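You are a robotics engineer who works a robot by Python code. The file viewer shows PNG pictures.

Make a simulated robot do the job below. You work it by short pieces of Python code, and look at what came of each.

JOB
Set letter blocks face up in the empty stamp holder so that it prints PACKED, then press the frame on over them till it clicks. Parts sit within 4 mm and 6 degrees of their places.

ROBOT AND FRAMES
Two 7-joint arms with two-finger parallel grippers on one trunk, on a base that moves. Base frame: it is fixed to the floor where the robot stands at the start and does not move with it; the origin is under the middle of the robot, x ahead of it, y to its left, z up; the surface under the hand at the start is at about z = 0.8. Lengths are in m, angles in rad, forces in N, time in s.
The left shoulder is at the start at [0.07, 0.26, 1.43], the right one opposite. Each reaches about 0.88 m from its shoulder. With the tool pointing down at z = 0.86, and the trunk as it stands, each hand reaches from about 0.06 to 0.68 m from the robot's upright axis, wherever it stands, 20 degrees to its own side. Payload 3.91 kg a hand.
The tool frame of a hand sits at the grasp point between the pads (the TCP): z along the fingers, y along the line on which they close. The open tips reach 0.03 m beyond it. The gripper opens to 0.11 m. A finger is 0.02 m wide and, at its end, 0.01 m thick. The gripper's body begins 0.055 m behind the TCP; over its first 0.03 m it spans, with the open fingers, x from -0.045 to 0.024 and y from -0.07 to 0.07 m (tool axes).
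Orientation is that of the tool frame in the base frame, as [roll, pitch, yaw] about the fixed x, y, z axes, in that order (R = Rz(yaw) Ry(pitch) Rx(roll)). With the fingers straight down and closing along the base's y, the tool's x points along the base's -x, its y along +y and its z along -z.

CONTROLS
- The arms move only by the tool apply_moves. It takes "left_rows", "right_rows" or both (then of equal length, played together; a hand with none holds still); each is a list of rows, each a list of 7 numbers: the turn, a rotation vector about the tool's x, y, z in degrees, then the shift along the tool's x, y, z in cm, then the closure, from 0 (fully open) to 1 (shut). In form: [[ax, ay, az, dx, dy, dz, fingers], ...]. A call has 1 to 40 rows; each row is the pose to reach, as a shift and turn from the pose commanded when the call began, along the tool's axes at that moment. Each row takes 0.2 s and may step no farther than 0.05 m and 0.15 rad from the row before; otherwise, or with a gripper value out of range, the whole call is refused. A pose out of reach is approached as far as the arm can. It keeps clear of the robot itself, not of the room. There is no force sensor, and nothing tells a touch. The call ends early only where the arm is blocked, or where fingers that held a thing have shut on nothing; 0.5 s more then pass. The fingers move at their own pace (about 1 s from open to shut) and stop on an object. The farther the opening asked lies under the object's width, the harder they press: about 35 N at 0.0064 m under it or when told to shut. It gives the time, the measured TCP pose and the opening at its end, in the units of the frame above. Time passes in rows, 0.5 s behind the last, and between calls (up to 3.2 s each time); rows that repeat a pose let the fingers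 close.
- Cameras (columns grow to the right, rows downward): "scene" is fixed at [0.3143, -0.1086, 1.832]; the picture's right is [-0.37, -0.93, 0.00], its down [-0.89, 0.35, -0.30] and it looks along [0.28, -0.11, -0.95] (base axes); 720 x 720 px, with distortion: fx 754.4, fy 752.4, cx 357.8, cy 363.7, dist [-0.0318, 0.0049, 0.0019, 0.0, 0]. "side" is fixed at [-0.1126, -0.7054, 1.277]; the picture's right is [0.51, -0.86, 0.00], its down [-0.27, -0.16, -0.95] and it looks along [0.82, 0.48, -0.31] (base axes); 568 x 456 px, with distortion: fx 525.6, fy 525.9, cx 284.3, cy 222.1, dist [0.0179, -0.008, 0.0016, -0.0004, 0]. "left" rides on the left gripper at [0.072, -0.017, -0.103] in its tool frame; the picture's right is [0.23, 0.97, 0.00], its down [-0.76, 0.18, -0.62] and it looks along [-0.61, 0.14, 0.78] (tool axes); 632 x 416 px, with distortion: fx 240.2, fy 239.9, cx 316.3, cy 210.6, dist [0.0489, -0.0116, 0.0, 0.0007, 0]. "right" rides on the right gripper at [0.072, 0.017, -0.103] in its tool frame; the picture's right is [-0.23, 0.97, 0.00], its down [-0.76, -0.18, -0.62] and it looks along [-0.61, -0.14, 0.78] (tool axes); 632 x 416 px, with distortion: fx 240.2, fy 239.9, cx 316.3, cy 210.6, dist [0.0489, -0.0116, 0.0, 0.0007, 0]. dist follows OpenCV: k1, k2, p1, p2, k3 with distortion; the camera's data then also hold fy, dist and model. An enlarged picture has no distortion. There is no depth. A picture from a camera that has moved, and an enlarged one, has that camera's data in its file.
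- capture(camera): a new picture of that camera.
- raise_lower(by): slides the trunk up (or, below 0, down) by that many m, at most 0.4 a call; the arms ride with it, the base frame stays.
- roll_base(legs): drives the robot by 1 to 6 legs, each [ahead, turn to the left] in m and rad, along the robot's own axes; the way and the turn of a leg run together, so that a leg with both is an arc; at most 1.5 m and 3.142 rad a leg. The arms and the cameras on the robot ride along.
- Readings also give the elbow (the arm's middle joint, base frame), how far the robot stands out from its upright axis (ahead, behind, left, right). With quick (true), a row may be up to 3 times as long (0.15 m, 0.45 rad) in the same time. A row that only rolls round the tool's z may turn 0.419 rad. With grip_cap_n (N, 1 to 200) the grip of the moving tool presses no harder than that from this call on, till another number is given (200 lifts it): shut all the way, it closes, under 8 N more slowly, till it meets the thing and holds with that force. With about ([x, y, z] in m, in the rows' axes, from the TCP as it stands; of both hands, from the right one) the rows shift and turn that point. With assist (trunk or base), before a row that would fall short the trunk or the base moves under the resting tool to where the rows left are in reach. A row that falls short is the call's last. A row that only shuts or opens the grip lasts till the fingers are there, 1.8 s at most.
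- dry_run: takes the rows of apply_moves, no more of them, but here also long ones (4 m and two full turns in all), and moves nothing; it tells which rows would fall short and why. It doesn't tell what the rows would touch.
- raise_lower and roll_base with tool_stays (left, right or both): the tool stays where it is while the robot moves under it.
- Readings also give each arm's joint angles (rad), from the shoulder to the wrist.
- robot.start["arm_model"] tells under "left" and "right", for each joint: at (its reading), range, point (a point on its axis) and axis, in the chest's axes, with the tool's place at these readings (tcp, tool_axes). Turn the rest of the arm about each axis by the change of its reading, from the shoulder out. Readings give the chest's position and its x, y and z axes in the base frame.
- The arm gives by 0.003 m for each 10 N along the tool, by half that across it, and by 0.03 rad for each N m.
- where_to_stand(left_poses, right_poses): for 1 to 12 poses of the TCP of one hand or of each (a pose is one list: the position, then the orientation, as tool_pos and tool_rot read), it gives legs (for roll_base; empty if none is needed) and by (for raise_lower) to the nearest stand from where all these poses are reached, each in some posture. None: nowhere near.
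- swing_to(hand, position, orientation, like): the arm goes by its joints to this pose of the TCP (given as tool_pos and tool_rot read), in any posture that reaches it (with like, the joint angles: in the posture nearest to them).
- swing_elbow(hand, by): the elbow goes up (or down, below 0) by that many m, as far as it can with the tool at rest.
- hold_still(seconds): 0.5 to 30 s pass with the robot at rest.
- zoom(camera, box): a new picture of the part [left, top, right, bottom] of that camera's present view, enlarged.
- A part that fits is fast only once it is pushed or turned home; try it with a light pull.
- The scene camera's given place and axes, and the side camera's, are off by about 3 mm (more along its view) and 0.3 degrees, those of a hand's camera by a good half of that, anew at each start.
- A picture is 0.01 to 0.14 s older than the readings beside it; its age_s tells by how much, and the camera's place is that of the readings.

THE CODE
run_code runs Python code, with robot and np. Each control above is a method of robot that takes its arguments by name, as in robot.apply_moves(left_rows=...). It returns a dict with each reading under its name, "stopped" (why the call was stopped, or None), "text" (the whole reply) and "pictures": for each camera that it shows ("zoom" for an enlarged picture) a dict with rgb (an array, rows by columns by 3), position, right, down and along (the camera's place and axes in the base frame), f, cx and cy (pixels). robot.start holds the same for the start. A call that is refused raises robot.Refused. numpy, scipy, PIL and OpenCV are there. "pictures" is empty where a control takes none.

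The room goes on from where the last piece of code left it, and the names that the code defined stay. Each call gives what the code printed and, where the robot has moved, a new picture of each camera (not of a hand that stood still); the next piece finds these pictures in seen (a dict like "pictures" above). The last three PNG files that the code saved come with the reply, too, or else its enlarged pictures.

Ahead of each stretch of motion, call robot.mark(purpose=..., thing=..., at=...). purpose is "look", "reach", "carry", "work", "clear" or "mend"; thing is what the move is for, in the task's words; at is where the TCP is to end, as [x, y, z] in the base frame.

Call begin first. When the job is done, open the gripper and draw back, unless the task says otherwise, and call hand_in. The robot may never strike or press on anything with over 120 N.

Request:
begin()

```text
The code runs in /workdir/runs/start0.
t: 0.0
left_tool_pos: [0.6299, 0.0545, 1.0792]
left_tool_rot: [3.14, 0.0, -3.141]
left_gripper_width: 0.1099
left_joint angles: [0.78, -0.248, -0.269, 1.11, 0.054, -1.922, 0.312]
left_elbow: [0.3478, 0.157, 1.1923]
right_tool_pos: [0.5354, -0.327, 1.1796]
right_tool_rot: [-3.142, 0.0, -3.141]
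right_gripper_width: 0.1098
right_joint angles: [1.742, 0.731, -1.805, 1.703, -1.436, 0.11, 2.536]
right_elbow: [0.3683, -0.4897, 1.4728]
trunk travel left (down, up): [-0.94, 0.0]
robot x, y, heading: [-0.0013, -0.0005, 0.003]
stands out: [0.679, 0.284, 0.329, 0.567]
chest position: [-0.0006, -0.001, 1.4286]
chest axes: [[1.0, 0.0, -0.0002], [0.0, 1.0, 0.0002], [0.0002, -0.0002, 1.0]]
at 0 s; pictures: scene, right, left, side
```

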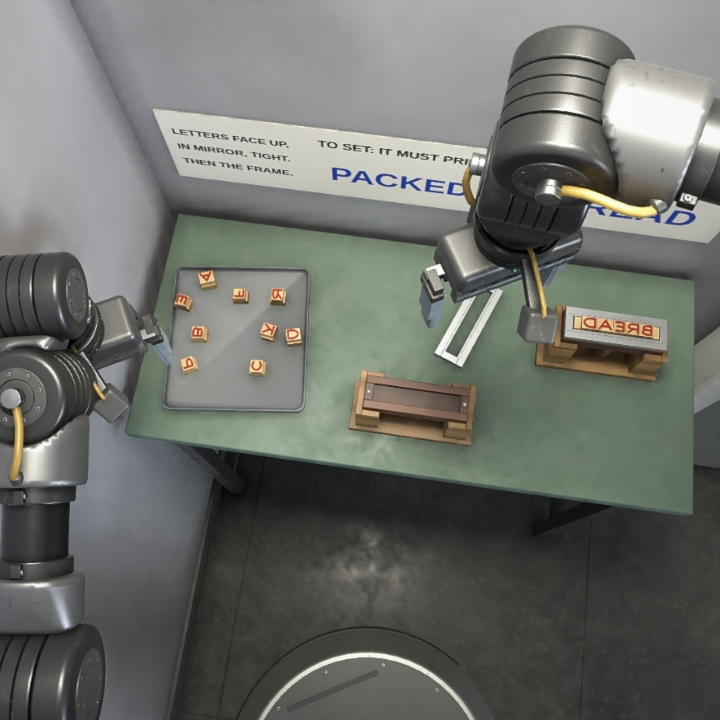

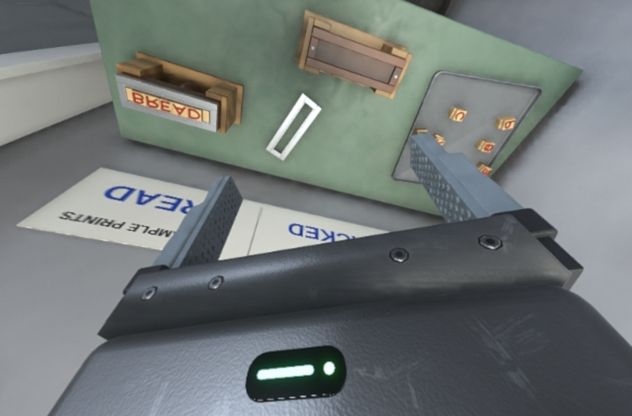

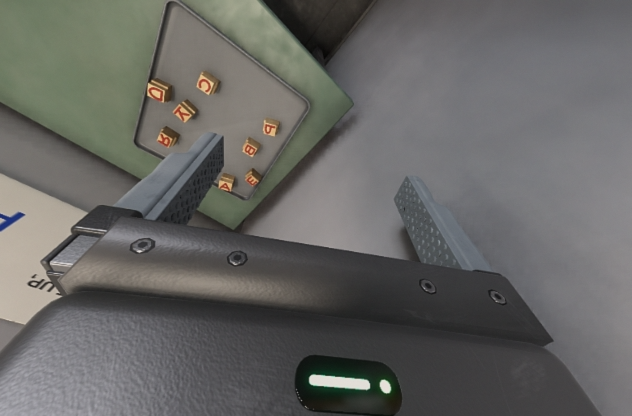

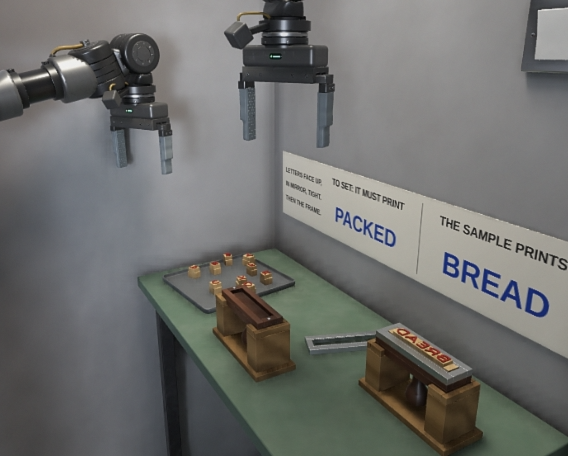

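```python
from PIL import Image
import cv2
print(robot.start.keys())
print(robot.start['arm_model'])
def save(p,name):
    Image.fromarray(p['rgb']).save(name)
Z={}
for n,b in dict(tray=[160,255,320,415],holder=[340,335,490,485],sample=[530,275,680,425]).items():
    r=robot.zoom(camera='scene',box=b)
    Z[n]=r['pictures']['zoom']; save(Z[n],n+'.png')
    print({k:v for k,v in Z[n].items() if k!='rgb'}, Z[n]['rgb'].shape)
print({k:v for k,v in robot.start['pictures']['scene'].items() if k!='rgb'})
```

```text
dict_keys(['stopped', 'text', 't', 'left_tool_pos', 'left_tool_rot', 'left_gripper_width', 'left_joint angles', 'left_elbow', 'right_tool_pos', 'right_tool_rot', 'right_gripper_width', 'right_joint angles', 'right_elbow', 'trunk travel left (down, up)', 'robot x, y, heading', 'stands out', 'chest position', 'chest axes', 'pictures', 'arm_model'])
{'left': {'at': [0.78016, -0.24819, -0.26948, 1.1102, 0.05463, -1.92108, 0.31259], 'range': [[-1.15192, 2.96706], [-0.40143, 2.56563], [-2.56563, 2.56563], [0.03491, 2.51327], [-1.46608, 1.46608], [-2.00713, 2.00713], [-3.00197, 3.00197]], 'point': [[0.0697, 0.188, 0.0001], [0.0697, 0.2604, 0.0], [0.1471, 0.2325, -0.0782], [0.3476, 0.1594, -0.2381], [0.5609, 0.0771, -0.1877], [0.6302, 0.0547, -0.1611], [0.6302, 0.0547, -0.2161]], 'axis': [[0.0, -1.0, 0.0002], [0.7107, 0.0001, 0.7035], [-0.682, 0.2458, 0.6888], [-0.3558, -0.9344, -0.0188], [-0.3268, 0.1056, 0.9392], [-0.3074, -0.9516, 0.0], [-0.0002, 0.0001, 1.0]], 'slides': [False, False, False, False, False, False, False], 'tcp': [0.6302, 0.0547, -0.3511], 'tool_axes': [[-1.0, -0.0001, -0.0002], [-0.0001, 1.0, -0.0001], [0.0002, -0.0001, -1.0]]}, 'right': {'at': [1.74184, 0.73147, -1.8038, 1.70396, -1.43693, 0.11048, 2.53614], 'range': [[-1.15192, 2.96706], [-0.40143, 2.56563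], [-2.56563, 2.56563], [0.03491, 2.51327], [-1.46608, 1.46608], [-2.00713, 2.00713], [-3.00197, 3.00197]], 'point': [[0.0697, -0.1875, 0.0001], [0.0697, -0.2599, 0.0001], [0.153, -0.3357, 0.0145], [0.3683, -0.4902, 0.0445], [0.5274, -0.3206, 0.0172], [0.5344, -0.3255, -0.0599], [0.5344, -0.3255, -0.1149]], 'axis': [[0.0, -1.0, 0.0002], [0.1704, -0.0002, -0.9854], [0.7333, -0.6679, 0.1269], [-0.0138, 0.172, 0.985], [0.817, -0.5659, 0.1103], [0.5694, 0.822, -0.0002], [0.0, -0.0002, -1.0]], 'slides': [False, False, False, False, False, False, False], 'tcp': [0.5344, -0.3255, -0.2499], 'tool_axes': [[-1.0, 0.0004, 0.0], [0.0004, 1.0, -0.0002], [0.0, -0.0002, -1.0]]}}
{'position': array([ 0.3143, -0.1086,  1.832 ]), 'right': array([-0.366 , -0.9306,  0.    ]), 'down': array([-0.8872,  0.3489, -0.3019]), 'along': array([ 0.281 , -0.1105, -0.9533]), 'f': 3376.5, 'cx': 888.7, 'cy': 489.8, 'age_s': 0.086} (720, 720, 3)
{'position': array([ 0.3143, -0.1086,  1.832 ]), 'right': array([-0.366 , -0.9306,  0.    ]), 'down': array([-0.8872,  0.3489, -0.3019]), 'along': array([ 0.281 , -0.1105, -0.9533]), 'f': 3607.2, 'cx': 86.1, 'cy': 137.9, 'age_s': 0.086} (720, 720, 3)
{'position': array([ 0.3143, -0.1086,  1.832 ]), 'right': array([-0.366 , -0.9306,  0.    ]), 'down': array([-0.8872,  0.3489, -0.3019]), 'along': array([ 0.281 , -0.1105, -0.9533]), 'f': 3577.6, 'cx': -818.0, 'cy': 426.9, 'age_s': 0.086} (720, 720, 3)
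{'position': array([ 0.3143, -0.1086,  1.832 ]), 'right': array([-0.366 , -0.9306,  0.    ]), 'down': array([-0.8872,  0.3489, -0.3019]), 'along': array([ 0.281 , -0.1105, -0.9533]), 'f': 754.4, 'cx': 357.8, 'cy': 363.7, 'fy': 752.4, 'dist': array([-0.0318,  0.0049,  0.0019,  0.    ,  0.    ]), 'model': 'radial', 'age_s': 0.086}
at 0 s; pictures: tray.png, holder.png, sample.png
```

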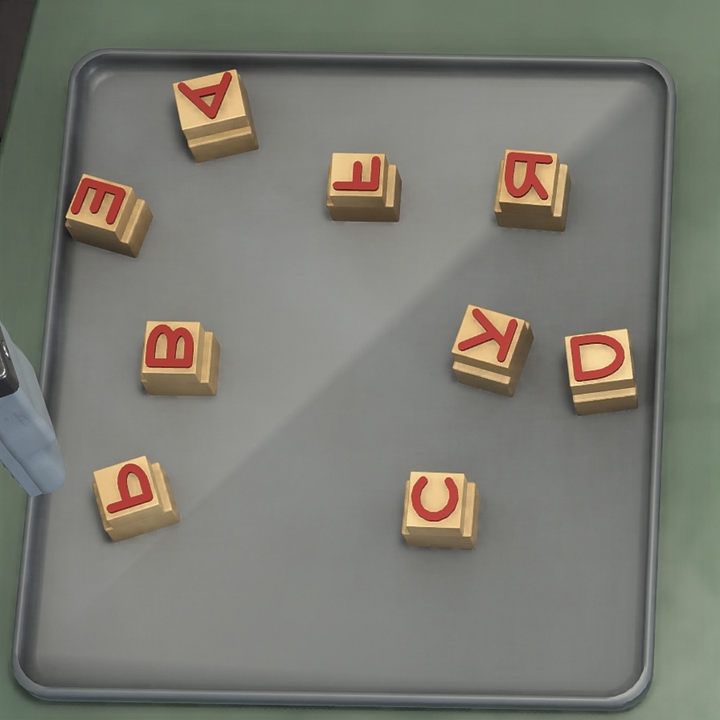

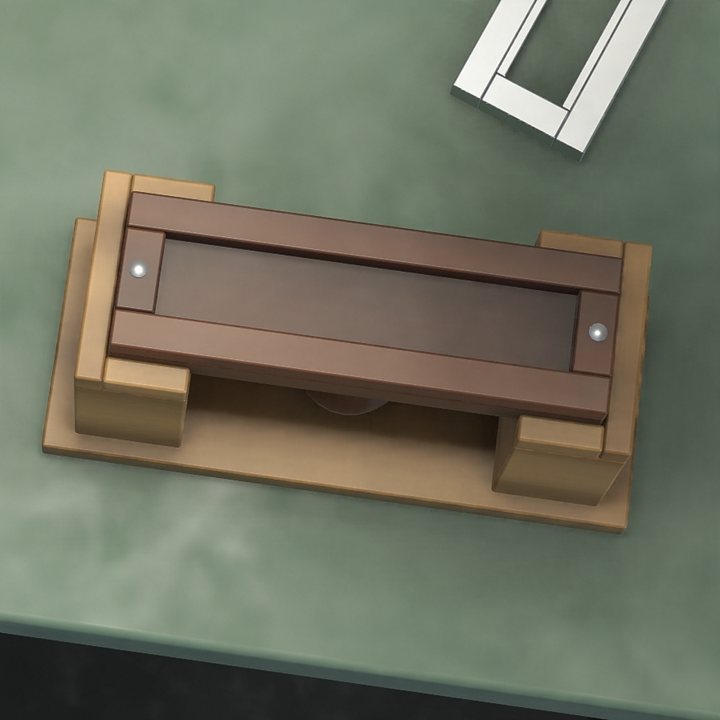

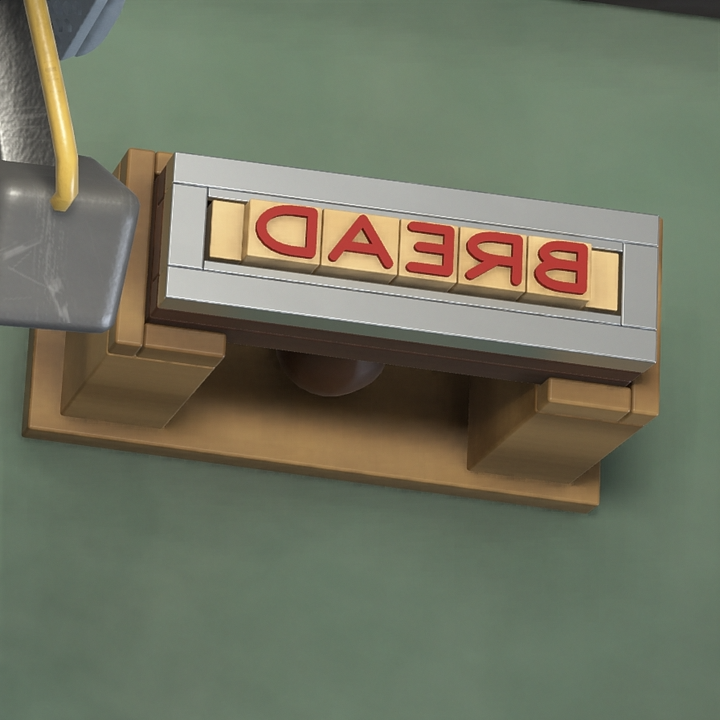

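```python
for n,b in dict(stray=[160,230,300,330],sholder=[195,275,315,390],ssample=[345,310,495,456]).items():
    r=robot.zoom(camera='side',box=b)
    Z[n]=r['pictures']['zoom']; save(Z[n],n+'.png')
    print({k:v for k,v in Z[n].items() if k!='rgb'}, Z[n]['rgb'].shape)
```

```text
{'position': array([-0.1126, -0.7054,  1.277 ]), 'right': array([ 0.5085, -0.8611,  0.    ]), 'down': array([-0.2702, -0.1595, -0.9495]), 'along': array([ 0.8176,  0.4828, -0.3138]), 'f': 2134.5, 'cx': 504.1, 'cy': -8.1, 'age_s': 0.074} (453, 568, 3)
{'position': array([-0.1126, -0.7054,  1.277 ]), 'right': array([ 0.5085, -0.8611,  0.    ]), 'down': array([-0.2702, -0.1595, -0.9495]), 'along': array([ 0.8176,  0.4828, -0.3138]), 'f': 2079.8, 'cx': 399.6, 'cy': -208.9, 'age_s': 0.074} (453, 568, 3)
{'position': array([-0.1126, -0.7054,  1.277 ]), 'right': array([ 0.5085, -0.8611,  0.    ]), 'down': array([-0.2702, -0.1595, -0.9495]), 'along': array([ 0.8176,  0.4828, -0.3138]), 'f': 1641.9, 'cx': -138.6, 'cy': -273.2, 'age_s': 0.074} (453, 568, 3)
at 0 s; pictures: stray.png, sholder.png, ssample.png
```

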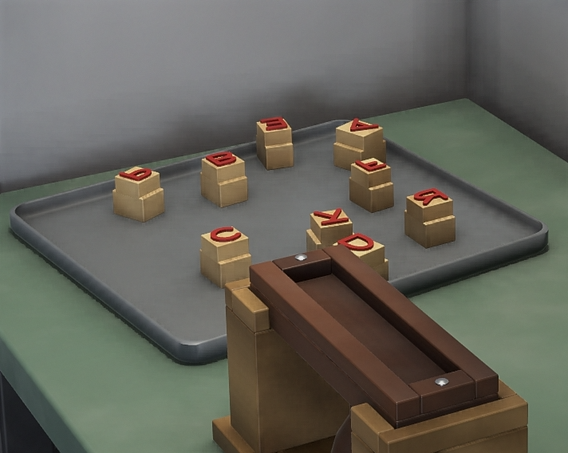

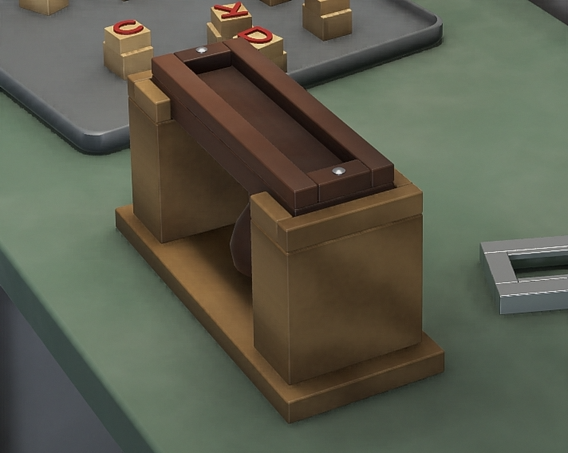

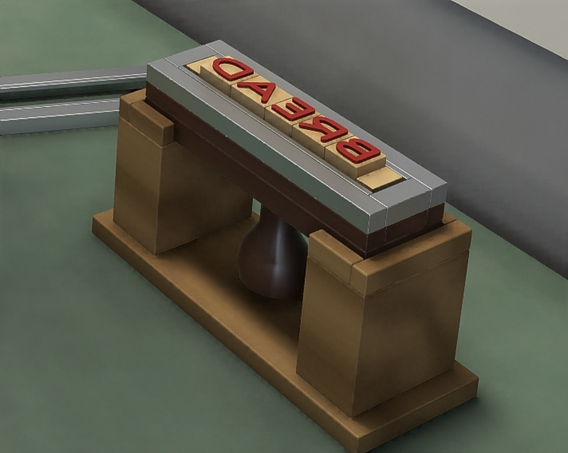

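```python
for n,c,b in [('frame','scene',[410,265,530,385]),('sframe','side',[295,305,390,380]),('rframe','right',[245,75,345,175])]:
    r=robot.zoom(camera=c,box=b)
    Z[n]=r['pictures']['zoom']; save(Z[n],n+'.png')
    print({k:v for k,v in Z[n].items() if k!='rgb'}, Z[n]['rgb'].shape)
```

```text
{'position': array([ 0.3143, -0.1086,  1.832 ]), 'right': array([-0.366 , -0.9306,  0.    ]), 'down': array([-0.8872,  0.3489, -0.3019]), 'along': array([ 0.281 , -0.1105, -0.9533]), 'f': 4502.1, 'cx': -311.1, 'cy': 592.7, 'age_s': 0.086} (720, 720, 3)
{'position': array([-0.1126, -0.7054,  1.277 ]), 'right': array([ 0.5085, -0.8611,  0.    ]), 'down': array([-0.2702, -0.1595, -0.9495]), 'along': array([ 0.8176,  0.4828, -0.3138]), 'f': 3147.9, 'cx': -64.2, 'cy': -492.2, 'age_s': 0.074} (453, 568, 3)
{'position': array([ 0.4629, -0.3073,  1.2832]), 'right': array([0.2291, 0.9734, 0.0014]), 'down': array([ 0.7618, -0.1802,  0.6223]), 'along': array([ 0.606 , -0.1415, -0.7828]), 'f': 1013.3, 'cx': 405.2, 'cy': 564.4, 'age_s': 0.088} (415, 632, 3)
at 0 s; pictures: frame.png, sframe.png, rframe.png
```

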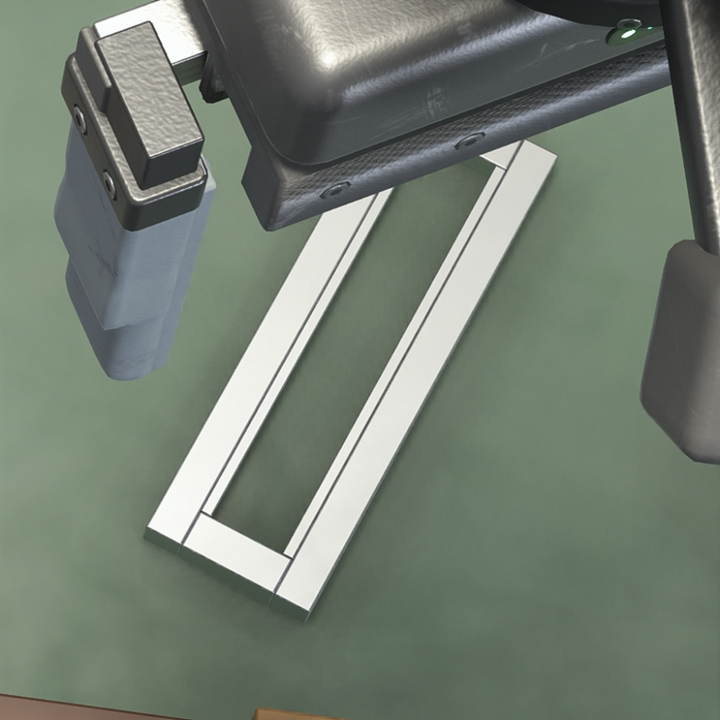

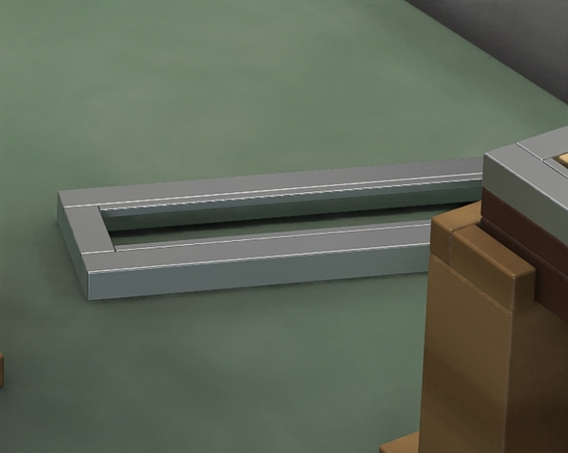

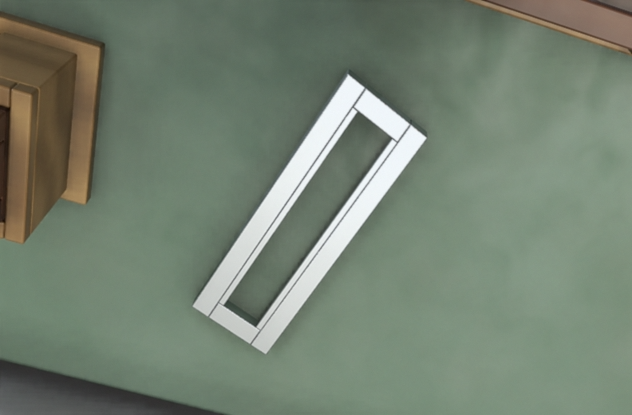

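```python
for n,c,b in [('rholder','right',[285,0,425,105]),('ltray','left',[130,60,300,205]),('rtray','right',[405,85,545,190])]:
    r=robot.zoom(camera=c,box=b)
    Z[n]=r['pictures']['zoom']; save(Z[n],n+'.png')
    print({k:v for k,v in Z[n].items() if k!='rgb'}, Z[n]['rgb'].shape)
```

```text
{'position': array([ 0.4629, -0.3073,  1.2832]), 'right': array([0.2291, 0.9734, 0.0014]), 'down': array([ 0.7618, -0.1802,  0.6223]), 'along': array([ 0.606 , -0.1415, -0.7828]), 'f': 988.6, 'cx': 160.1, 'cy': 842.5, 'age_s': 0.088} (415, 632, 3)
{'position': array([0.5584, 0.0366, 1.1817]), 'right': array([-2.272e-01,  9.738e-01, -6.000e-04]), 'down': array([0.7619, 0.1782, 0.6227]), 'along': array([ 0.6064,  0.1411, -0.7826]), 'f': 698.2, 'cx': 604.0, 'cy': 430.7, 'age_s': 0.072} (415, 632, 3)
{'position': array([ 0.4629, -0.3073,  1.2832]), 'right': array([0.2291, 0.9734, 0.0014]), 'down': array([ 0.7618, -0.1802,  0.6223]), 'along': array([ 0.606 , -0.1415, -0.7828]), 'f': 962.1, 'cx': -300.8, 'cy': 494.7, 'age_s': 0.088} (415, 632, 3)
at 0 s; pictures: rholder.png, ltray.png, rtray.png
```

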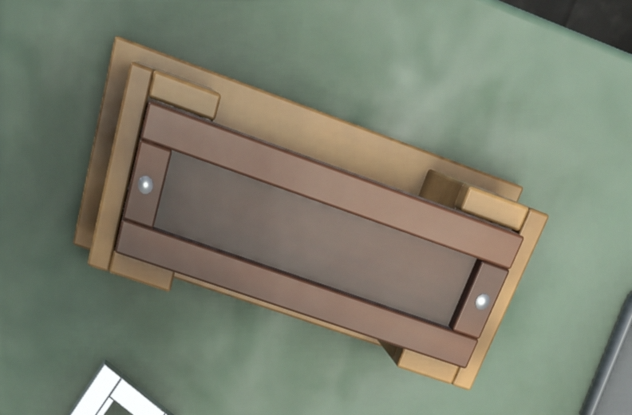

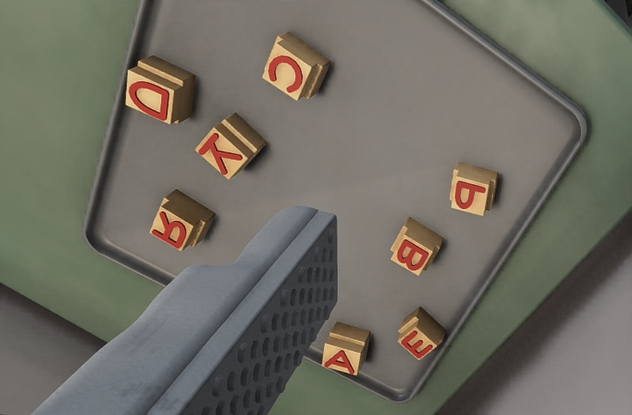

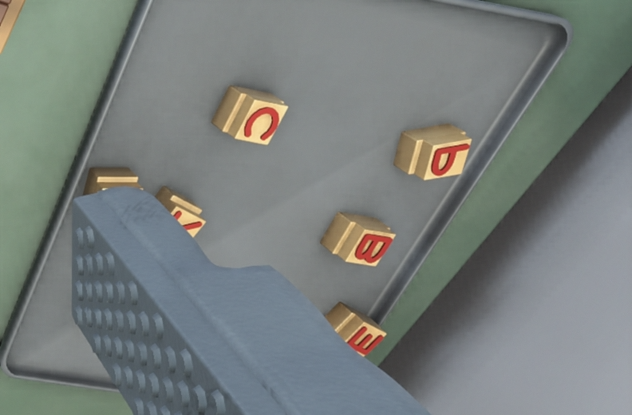

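```python
from scipy.spatial.transform import Rotation as Rot
from scipy.optimize import least_squares
np.set_printoptions(precision=4,suppress=True,linewidth=150)
def ray(p,uv):
    u,v=uv
    x=(u-p['cx'])/p['f']; y=(v-p['cy'])/p.get('fy',p['f'])
    if 'dist' in p:
        K=np.array([[p['f'],0,p['cx']],[0,p.get('fy',p['f']),p['cy']],[0,0,1]])
        x,y=cv2.undistortPoints(np.array([[[u,v]]],float),K,np.array(p['dist'],float))[0,0]
    d=np.array(p['along'])+x*np.array(p['right'])+y*np.array(p['down'])
    return np.array(p['position'],float),d/np.linalg.norm(d)
def onz(p,uv,z):
    o,d=ray(p,uv); return o+d*(z-o[2])/d[2]
def tri(obs):
    A=np.zeros((3,3));b=np.zeros(3);rs=[]
    for p,uv in obs:
        o,d=ray(p,uv);M=np.eye(3)-np.outer(d,d);A+=M;b+=M@o;rs.append((o,M))
    X=np.linalg.solve(A,b)
    return X,np.array([np.linalg.norm(M@(X-o)) for o,M in rs])*1000
def proj(p,X):
    X=np.atleast_2d(X)-np.array(p['position'])
    x=X@p['right']/(X@p['along']); y=X@p['down']/(X@p['along'])
    if 'dist' in p:
        k1,k2,p1,p2,k3=p['dist'];r2=x*x+y*y;s=1+k1*r2+k2*r2**2+k3*r2**3
        x,y=x*s+2*p1*x*y+p2*(r2+2*x*x),y*s+p1*(r2+2*y*y)+2*p2*x*y
    return np.c_[p['cx']+p['f']*x,p['cy']+p.get('fy',p['f'])*y]
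print('studL',tri([(Z['holder'],(138,270)),(Z['sholder'],(202,50)),(Z['rholder'],(482,301))]))
print('studR',tri([(Z['holder'],(598,333)),(Z['sholder'],(338.5,171)),(Z['rholder'],(146,184))]))
for a,b,c in [((130,192),(236,38),(467,368)),((622,256),(394,164),(116,250)),((608,412),(295,194),(149,103)),((110,343),(152,57),(523,238))]:
    print(tri([(Z['holder'],a),(Z['sholder'],b),(Z['rholder'],c)]))
print('base',tri([(Z['holder'],(627,526)),(Z['sholder'],(291,404)),(Z['rholder'],(115,37))]))
print('frame',tri([(Z['frame'],(146,527)),(Z['sframe'],(58,191)),(Z['rframe'],(427,138))]),tri([(Z['frame'],(311,612)),(Z['sframe'],(88,272)),(Z['rframe'],(348,73))]))
for n,a,b,c in [('C',(435,497),(226,235),(285,73)),('P',(130,487),(137,175),(468,193)),('B',(170,346),(222,160),(411,256)),('E',(97,202),(273,124),(416,345))]:
    print(n,tri([(Z['tray'],a),(Z['stray'],b),(Z['ltray'],c)]))
for n,b in dict(t1=[165,260,285,380],t2=[225,275,345,395],h6=[352,350,472,470]).items():
    r=robot.zoom(camera='scene',box=b)
    Z[n]=r['pictures']['zoom']; save(Z[n],n+'.png')
```

```text
studL (array([ 0.5532, -0.2139,  0.8881]), array([3.5029, 1.9377, 3.6647]))
studR (array([ 0.492 , -0.3223,  0.8873]), array([4.3589, 1.4276, 4.0983]))
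(array([ 0.5741, -0.2193,  0.8872]), array([4.2338, 3.4714, 3.6711]))
(array([ 0.5089, -0.3372,  0.8866]), array([4.3411, 1.4595, 3.8947]))
(array([ 0.4712, -0.3162,  0.8856]), array([4.4367, 1.6044, 4.0642]))
(array([ 0.5369, -0.1994,  0.8879]), array([3.4353, 2.0334, 3.5112]))
base (array([ 0.4514, -0.3253,  0.8076]), array([4.3313, 1.0575, 4.1728]))
frame (array([ 0.5925, -0.3311,  0.808 ]), array([4.3307, 1.6454, 4.184 ])) (array([ 0.5585, -0.3588,  0.8082]), array([4.6909, 1.477 , 4.4039]))
C (array([ 0.6599, -0.0906,  0.8264]), array([1.9511, 2.8721, 1.6217]))
P (array([ 0.6971, -0.0026,  0.8261]), array([2.6115, 3.1553, 1.0823]))
B (array([ 0.7377, -0.0286,  0.8261]), array([2.399 , 3.5297, 1.8306]))
E (array([ 0.7929, -0.0221,  0.8272]), array([2.187 , 3.5023, 2.0724]))
at 0 s; pictures: t1.png, t2.png, h6.png
```

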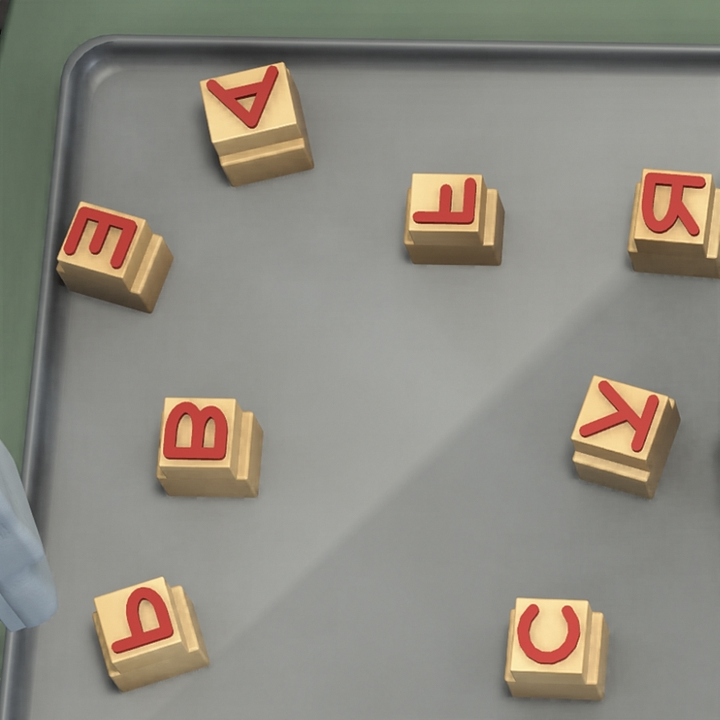

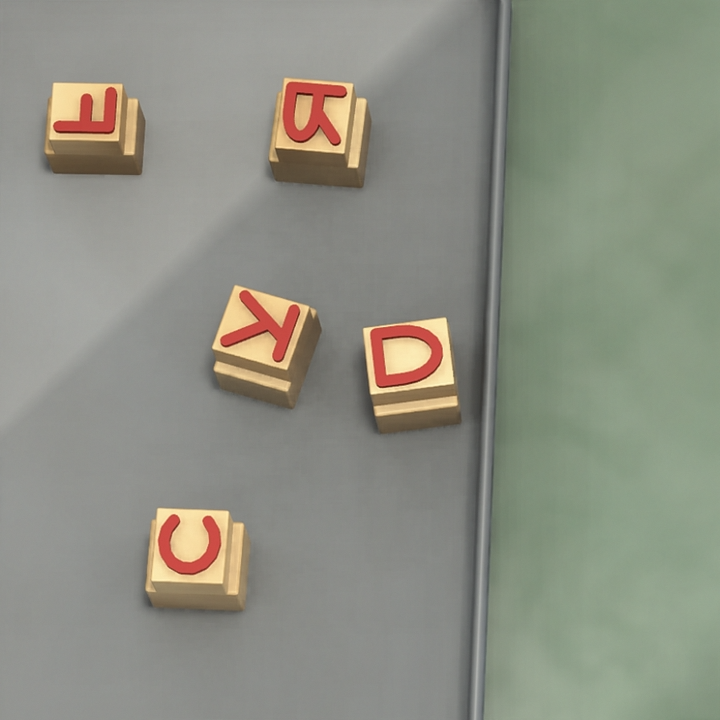

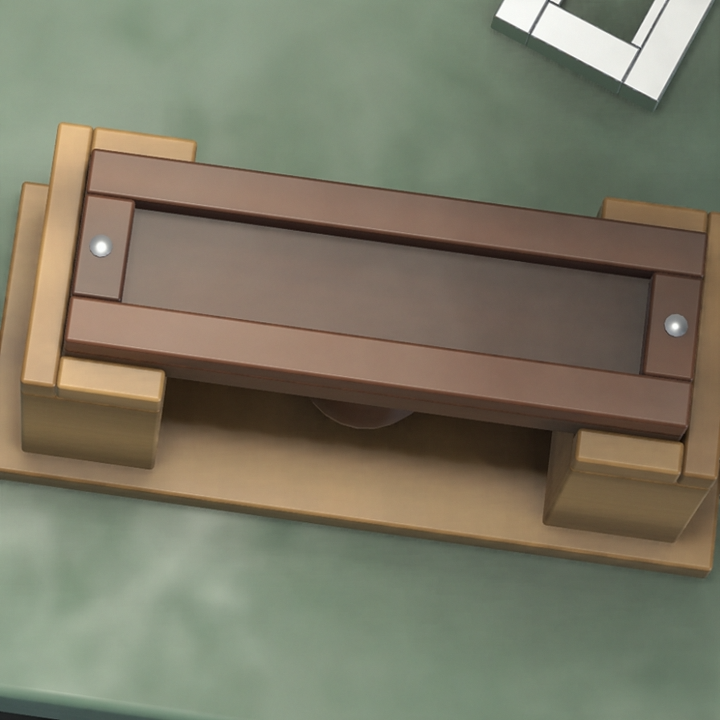

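```python
S0=robot.start['pictures']
sc=S0['scene']; sd=S0['side']
c=[onz(sc,uv,0.80) for uv in [(126,433),(178,214),(694,281),(692,513)]]
print(np.array(c))
tv=c[0]-c[3]; tv/=np.linalg.norm(tv); nv=np.array([tv[1],-tv[0],0]); print(tv,nv,np.degrees(np.arctan2(nv[1],nv[0])))
nt=lambda X:np.array([X@nv,X@tv,X[2]])
print([nt(x) for x in c])
print('wall floor',[nt(onz(sc,uv,0)) for uv in [(222,487),(178,715)]])
print('sign',nt(tri([(sc,(153,109)),(sd,(283,151))])[0]),nt(tri([(sc,(179,175)),(sd,(283,213))])[0]))
for uv in [(70,0),(120,100),(170,200)]:
    o,d=ray(sc,uv)
    for nn in (0.87,0.9): print(nn,nt(o+d*(nn-o@nv)/(d@nv)),end=' ')
    print()
for n,c_,b in [('wall','scene',[0,0,360,360]),('wall2','scene',[60,400,380,720]),('sign','side',[270,120,568,360])]:
    r=robot.zoom(camera=c_,box=b)
    Z[n]=r['pictures']['zoom']; save(Z[n],n+'.png')
```

```text
[[ 0.6425  0.1106  0.8   ]
 [ 0.9452 -0.0596  0.8   ]
 [ 0.5559 -0.7447  0.8   ]
 [ 0.2542 -0.5729  0.8   ]]
[0.4939 0.8695 0.    ] [ 0.8695 -0.4939  0.    ] -29.598931145515248
[array([0.504 , 0.4135, 0.8   ]), array([0.8513, 0.415 , 0.8   ]), array([ 0.8512, -0.3729,  0.8   ]), array([ 0.504 , -0.3726,  0.8   ])]
wall floor [array([0.5437, 0.4244, 0.    ]), array([0.0289, 0.4237, 0.    ])]
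sign [0.8591 0.3922 1.0497] [0.8604 0.3948 0.8964]
0.87 [0.87   0.4383 1.2139] 0.9 [0.9    0.4592 1.1797] 
0.87 [0.87   0.435  1.0501] 0.9 [0.9    0.4557 1.0069] 
0.87 [0.87   0.4302 0.8067] 0.9 [0.9    0.4506 0.7501]
at 0 s; pictures: wall.png, wall2.png, sign.png
```

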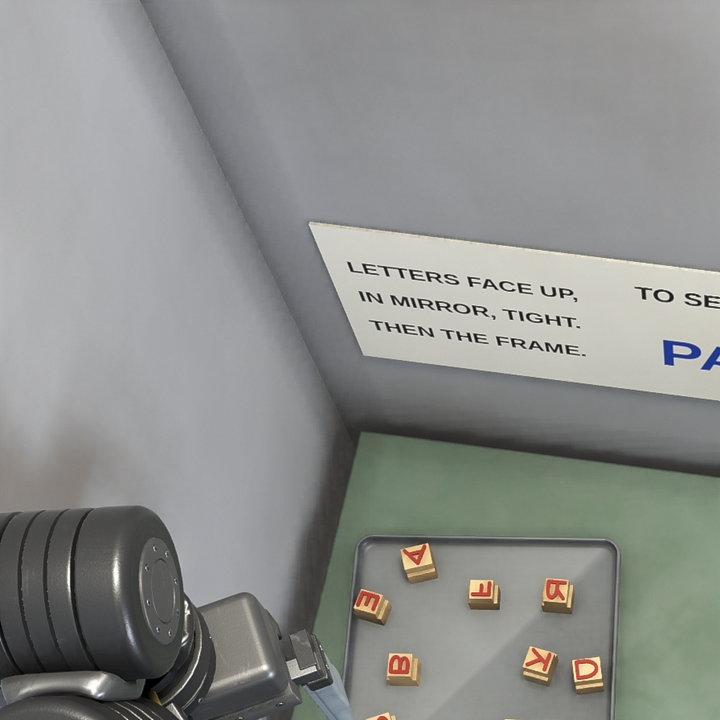

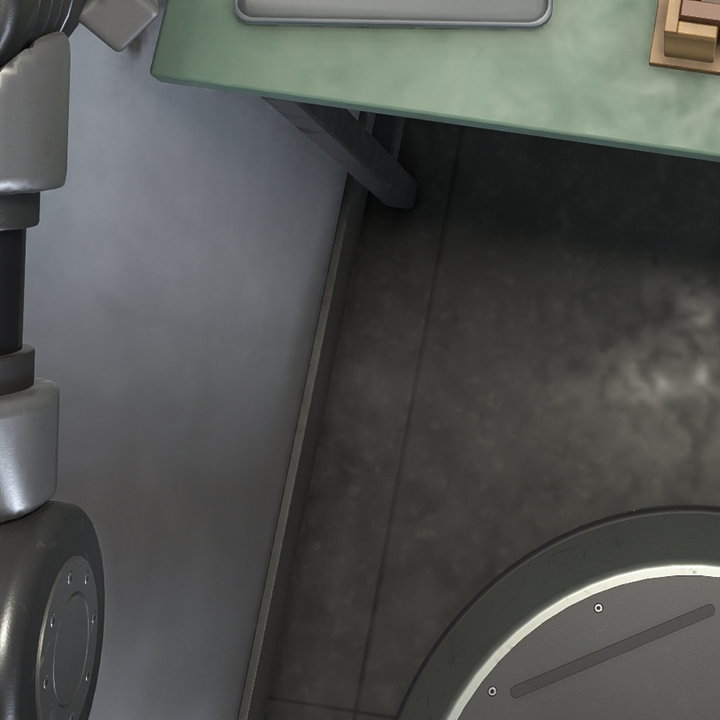

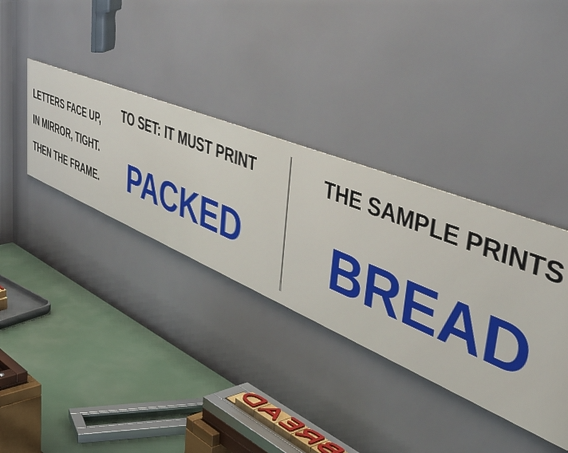

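```python
for n,c_,b in [('gR','side',[195,0,375,155]),('gL','side',[40,20,220,185]),('gLs','scene',[0,240,190,430])]:
    r=robot.zoom(camera=c_,box=b)
    Z[n]=r['pictures']['zoom']
def Rof(rpy): return Rot.from_euler('xyz',rpy).as_matrix()
def drawbox(img,p,pos,R,lo,hi,col,s=1):
    C=np.array([[x,y,z] for x in (lo[0],hi[0]) for y in (lo[1],hi[1]) for z in (lo[2],hi[2])])
    U=(proj(p,C@R.T+pos)+0.5)*s-0.5
    for i in range(8):
        for k in (1,2,4):
            if not i&k: cv2.line(img,tuple(np.round(U[i]*16).astype(int)),tuple(np.round(U[i|k]*16).astype(int)),col,1,cv2.LINE_AA,4)
st=robot.start
for n,h in [('gR','right'),('gL','left'),('gLs','left')]:
    s=2 if n!='gLs' else 1.4
    img=cv2.resize(Z[n]['rgb'],None,fx=s,fy=s,interpolation=cv2.INTER_CUBIC)
    pos=np.array(st[h+'_tool_pos']);R=Rof(st[h+'_tool_rot'])
    drawbox(img,Z[n],pos,R,(-.045,-.07,-.085),(.024,.07,-.055),(255,0,0),s)
    drawbox(img,Z[n],pos,R,(-.01,.055,-.03),(.01,.065,.03),(0,255,0),s)
    drawbox(img,Z[n],pos,R,(-.01,-.065,-.03),(.01,-.055,.03),(0,255,0),s)
    Image.fromarray(img).save(n+'.png')
```

```text
at 0 s; pictures: gR.png, gL.png, gLs.png
```

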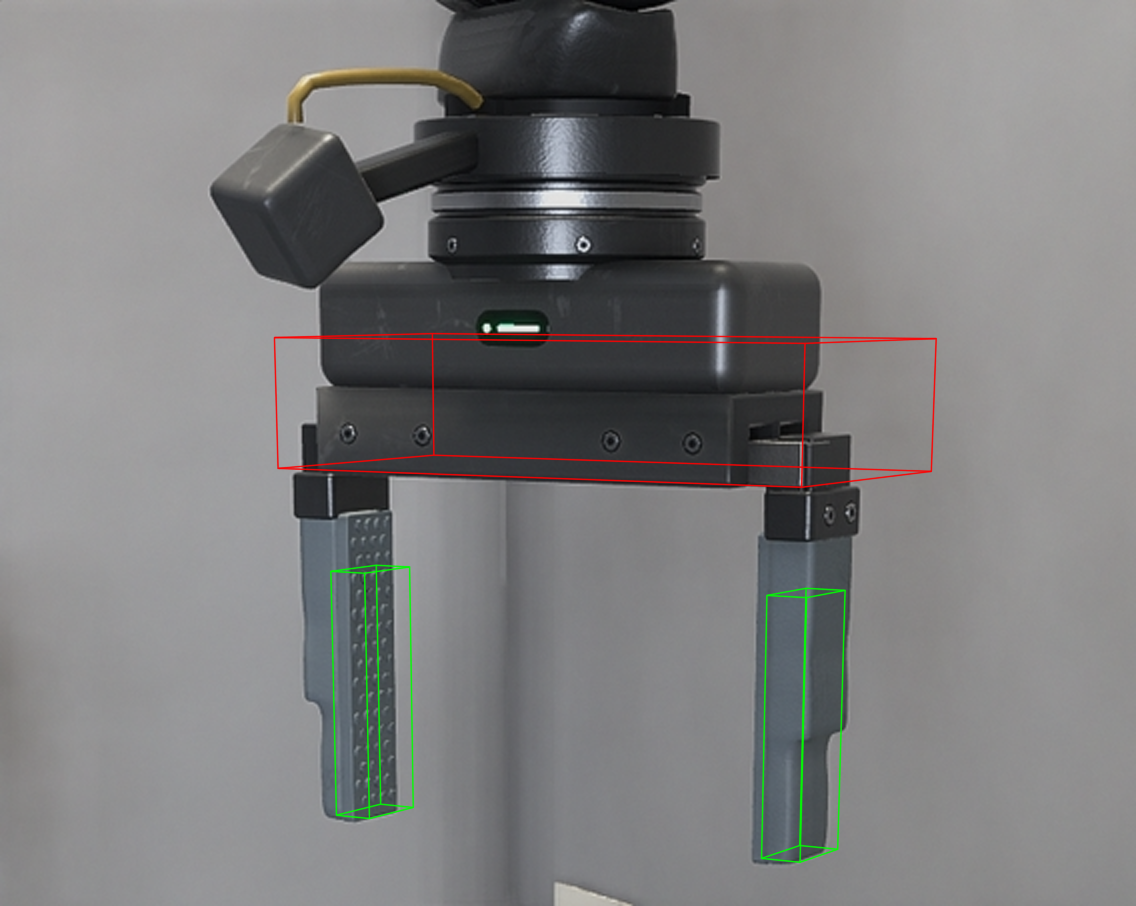

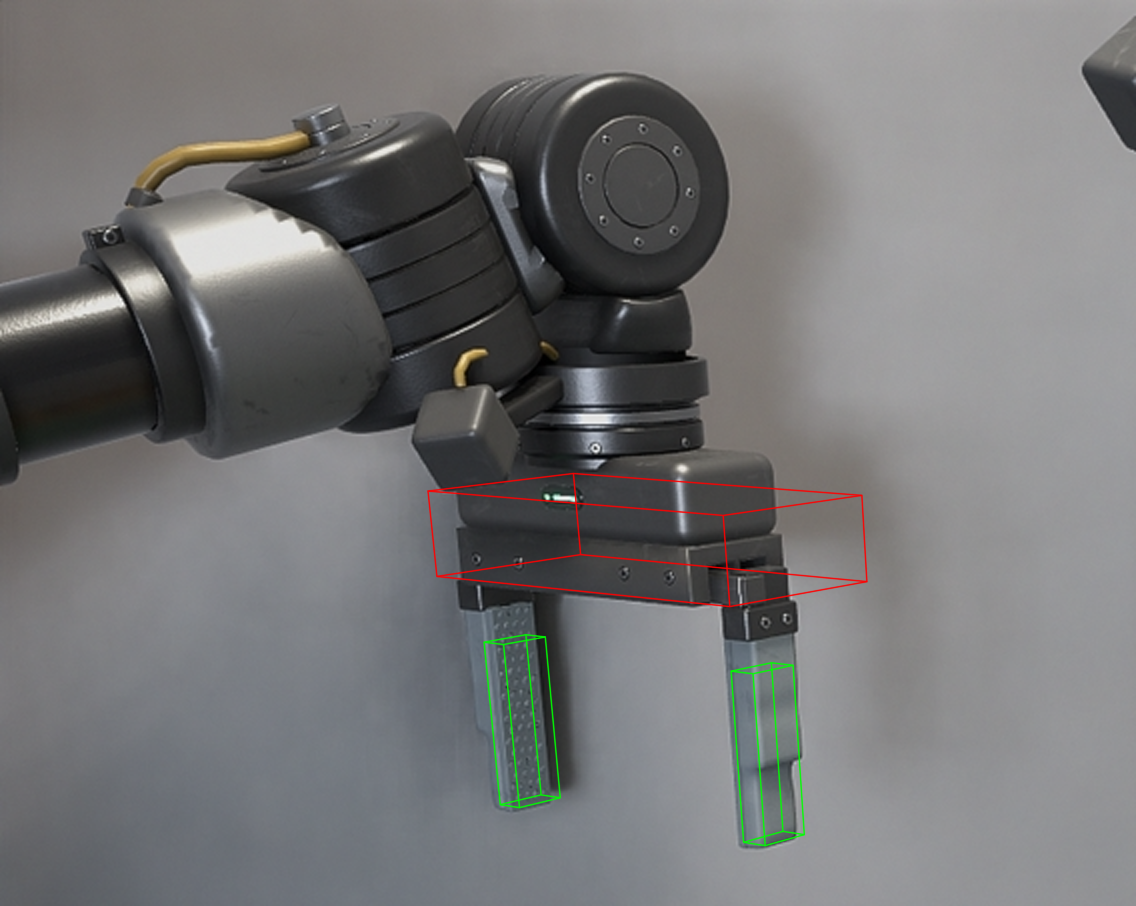

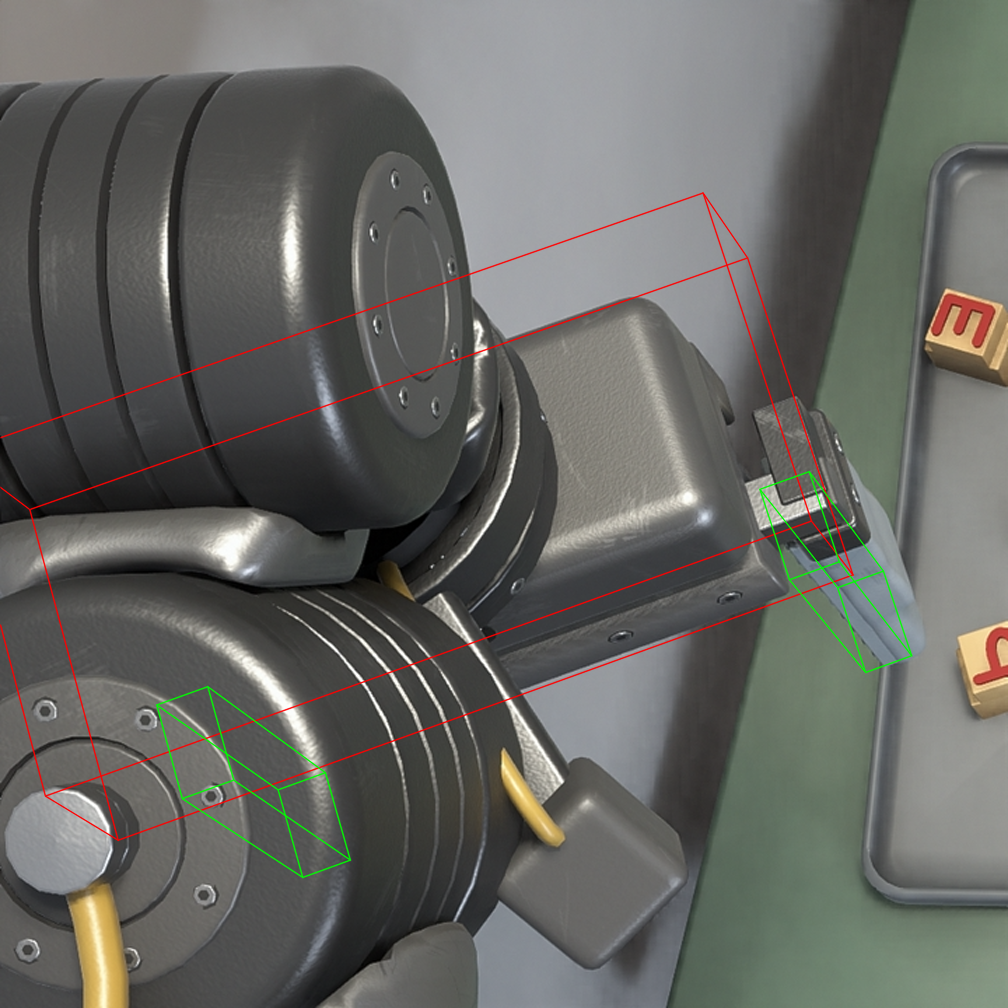

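```python
for n,c_,b in [('lf1','left',[100,120,260,230]),('lf2','left',[360,170,520,280]),('lfb','left',[30,100,580,416])]:
    r=robot.zoom(camera=c_,box=b)
    Z[n]=r['pictures']['zoom']
    Image.fromarray(cv2.resize(Z[n]['rgb'],None,fx=2,fy=2,interpolation=cv2.INTER_CUBIC)).save(n+'.png')
print(r.keys()); print(r['text'])
p=Z['lf1'];R=Rof(st['left_tool_rot']);pos=np.array(st['left_tool_pos'])
print(R.T@(p['position']-pos),R.T@p['right'],R.T@p['down'],R.T@p['along'])
print(st['left_tool_rot'],st['left_tool_pos'],repr(p['position'].tolist()),p['right'].tolist())
p=Z['rholder'];R=Rof(st['right_tool_rot']);pos=np.array(st['right_tool_pos'])
print(R.T@(p['position']-pos),R.T@p['right'],R.T@p['down'],R.T@p['along'])
```

```text
dict_keys(['stopped', 'text', '1.20 times; it has an f, cx and cy of its own', 'pictures'])
1.20 times; it has an f, cx and cy of its own
[ 0.0715 -0.0177 -0.1025] [0.2266 0.9739 0.0022] [-0.762   0.1787 -0.6224] [-0.6065  0.1395  0.7828]
[3.14, 0.0, -3.141] [0.6299, 0.0545, 1.0792] [0.5584, 0.0366, 1.1817] [-0.2272, 0.9738, -0.0006]
[ 0.0725  0.0198 -0.1036] [-0.2297  0.9733 -0.001 ] [-0.7617 -0.1804 -0.6224] [-0.6059 -0.1422  0.7827]
at 0 s; pictures: lf1.png, lf2.png, lfb.png
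```

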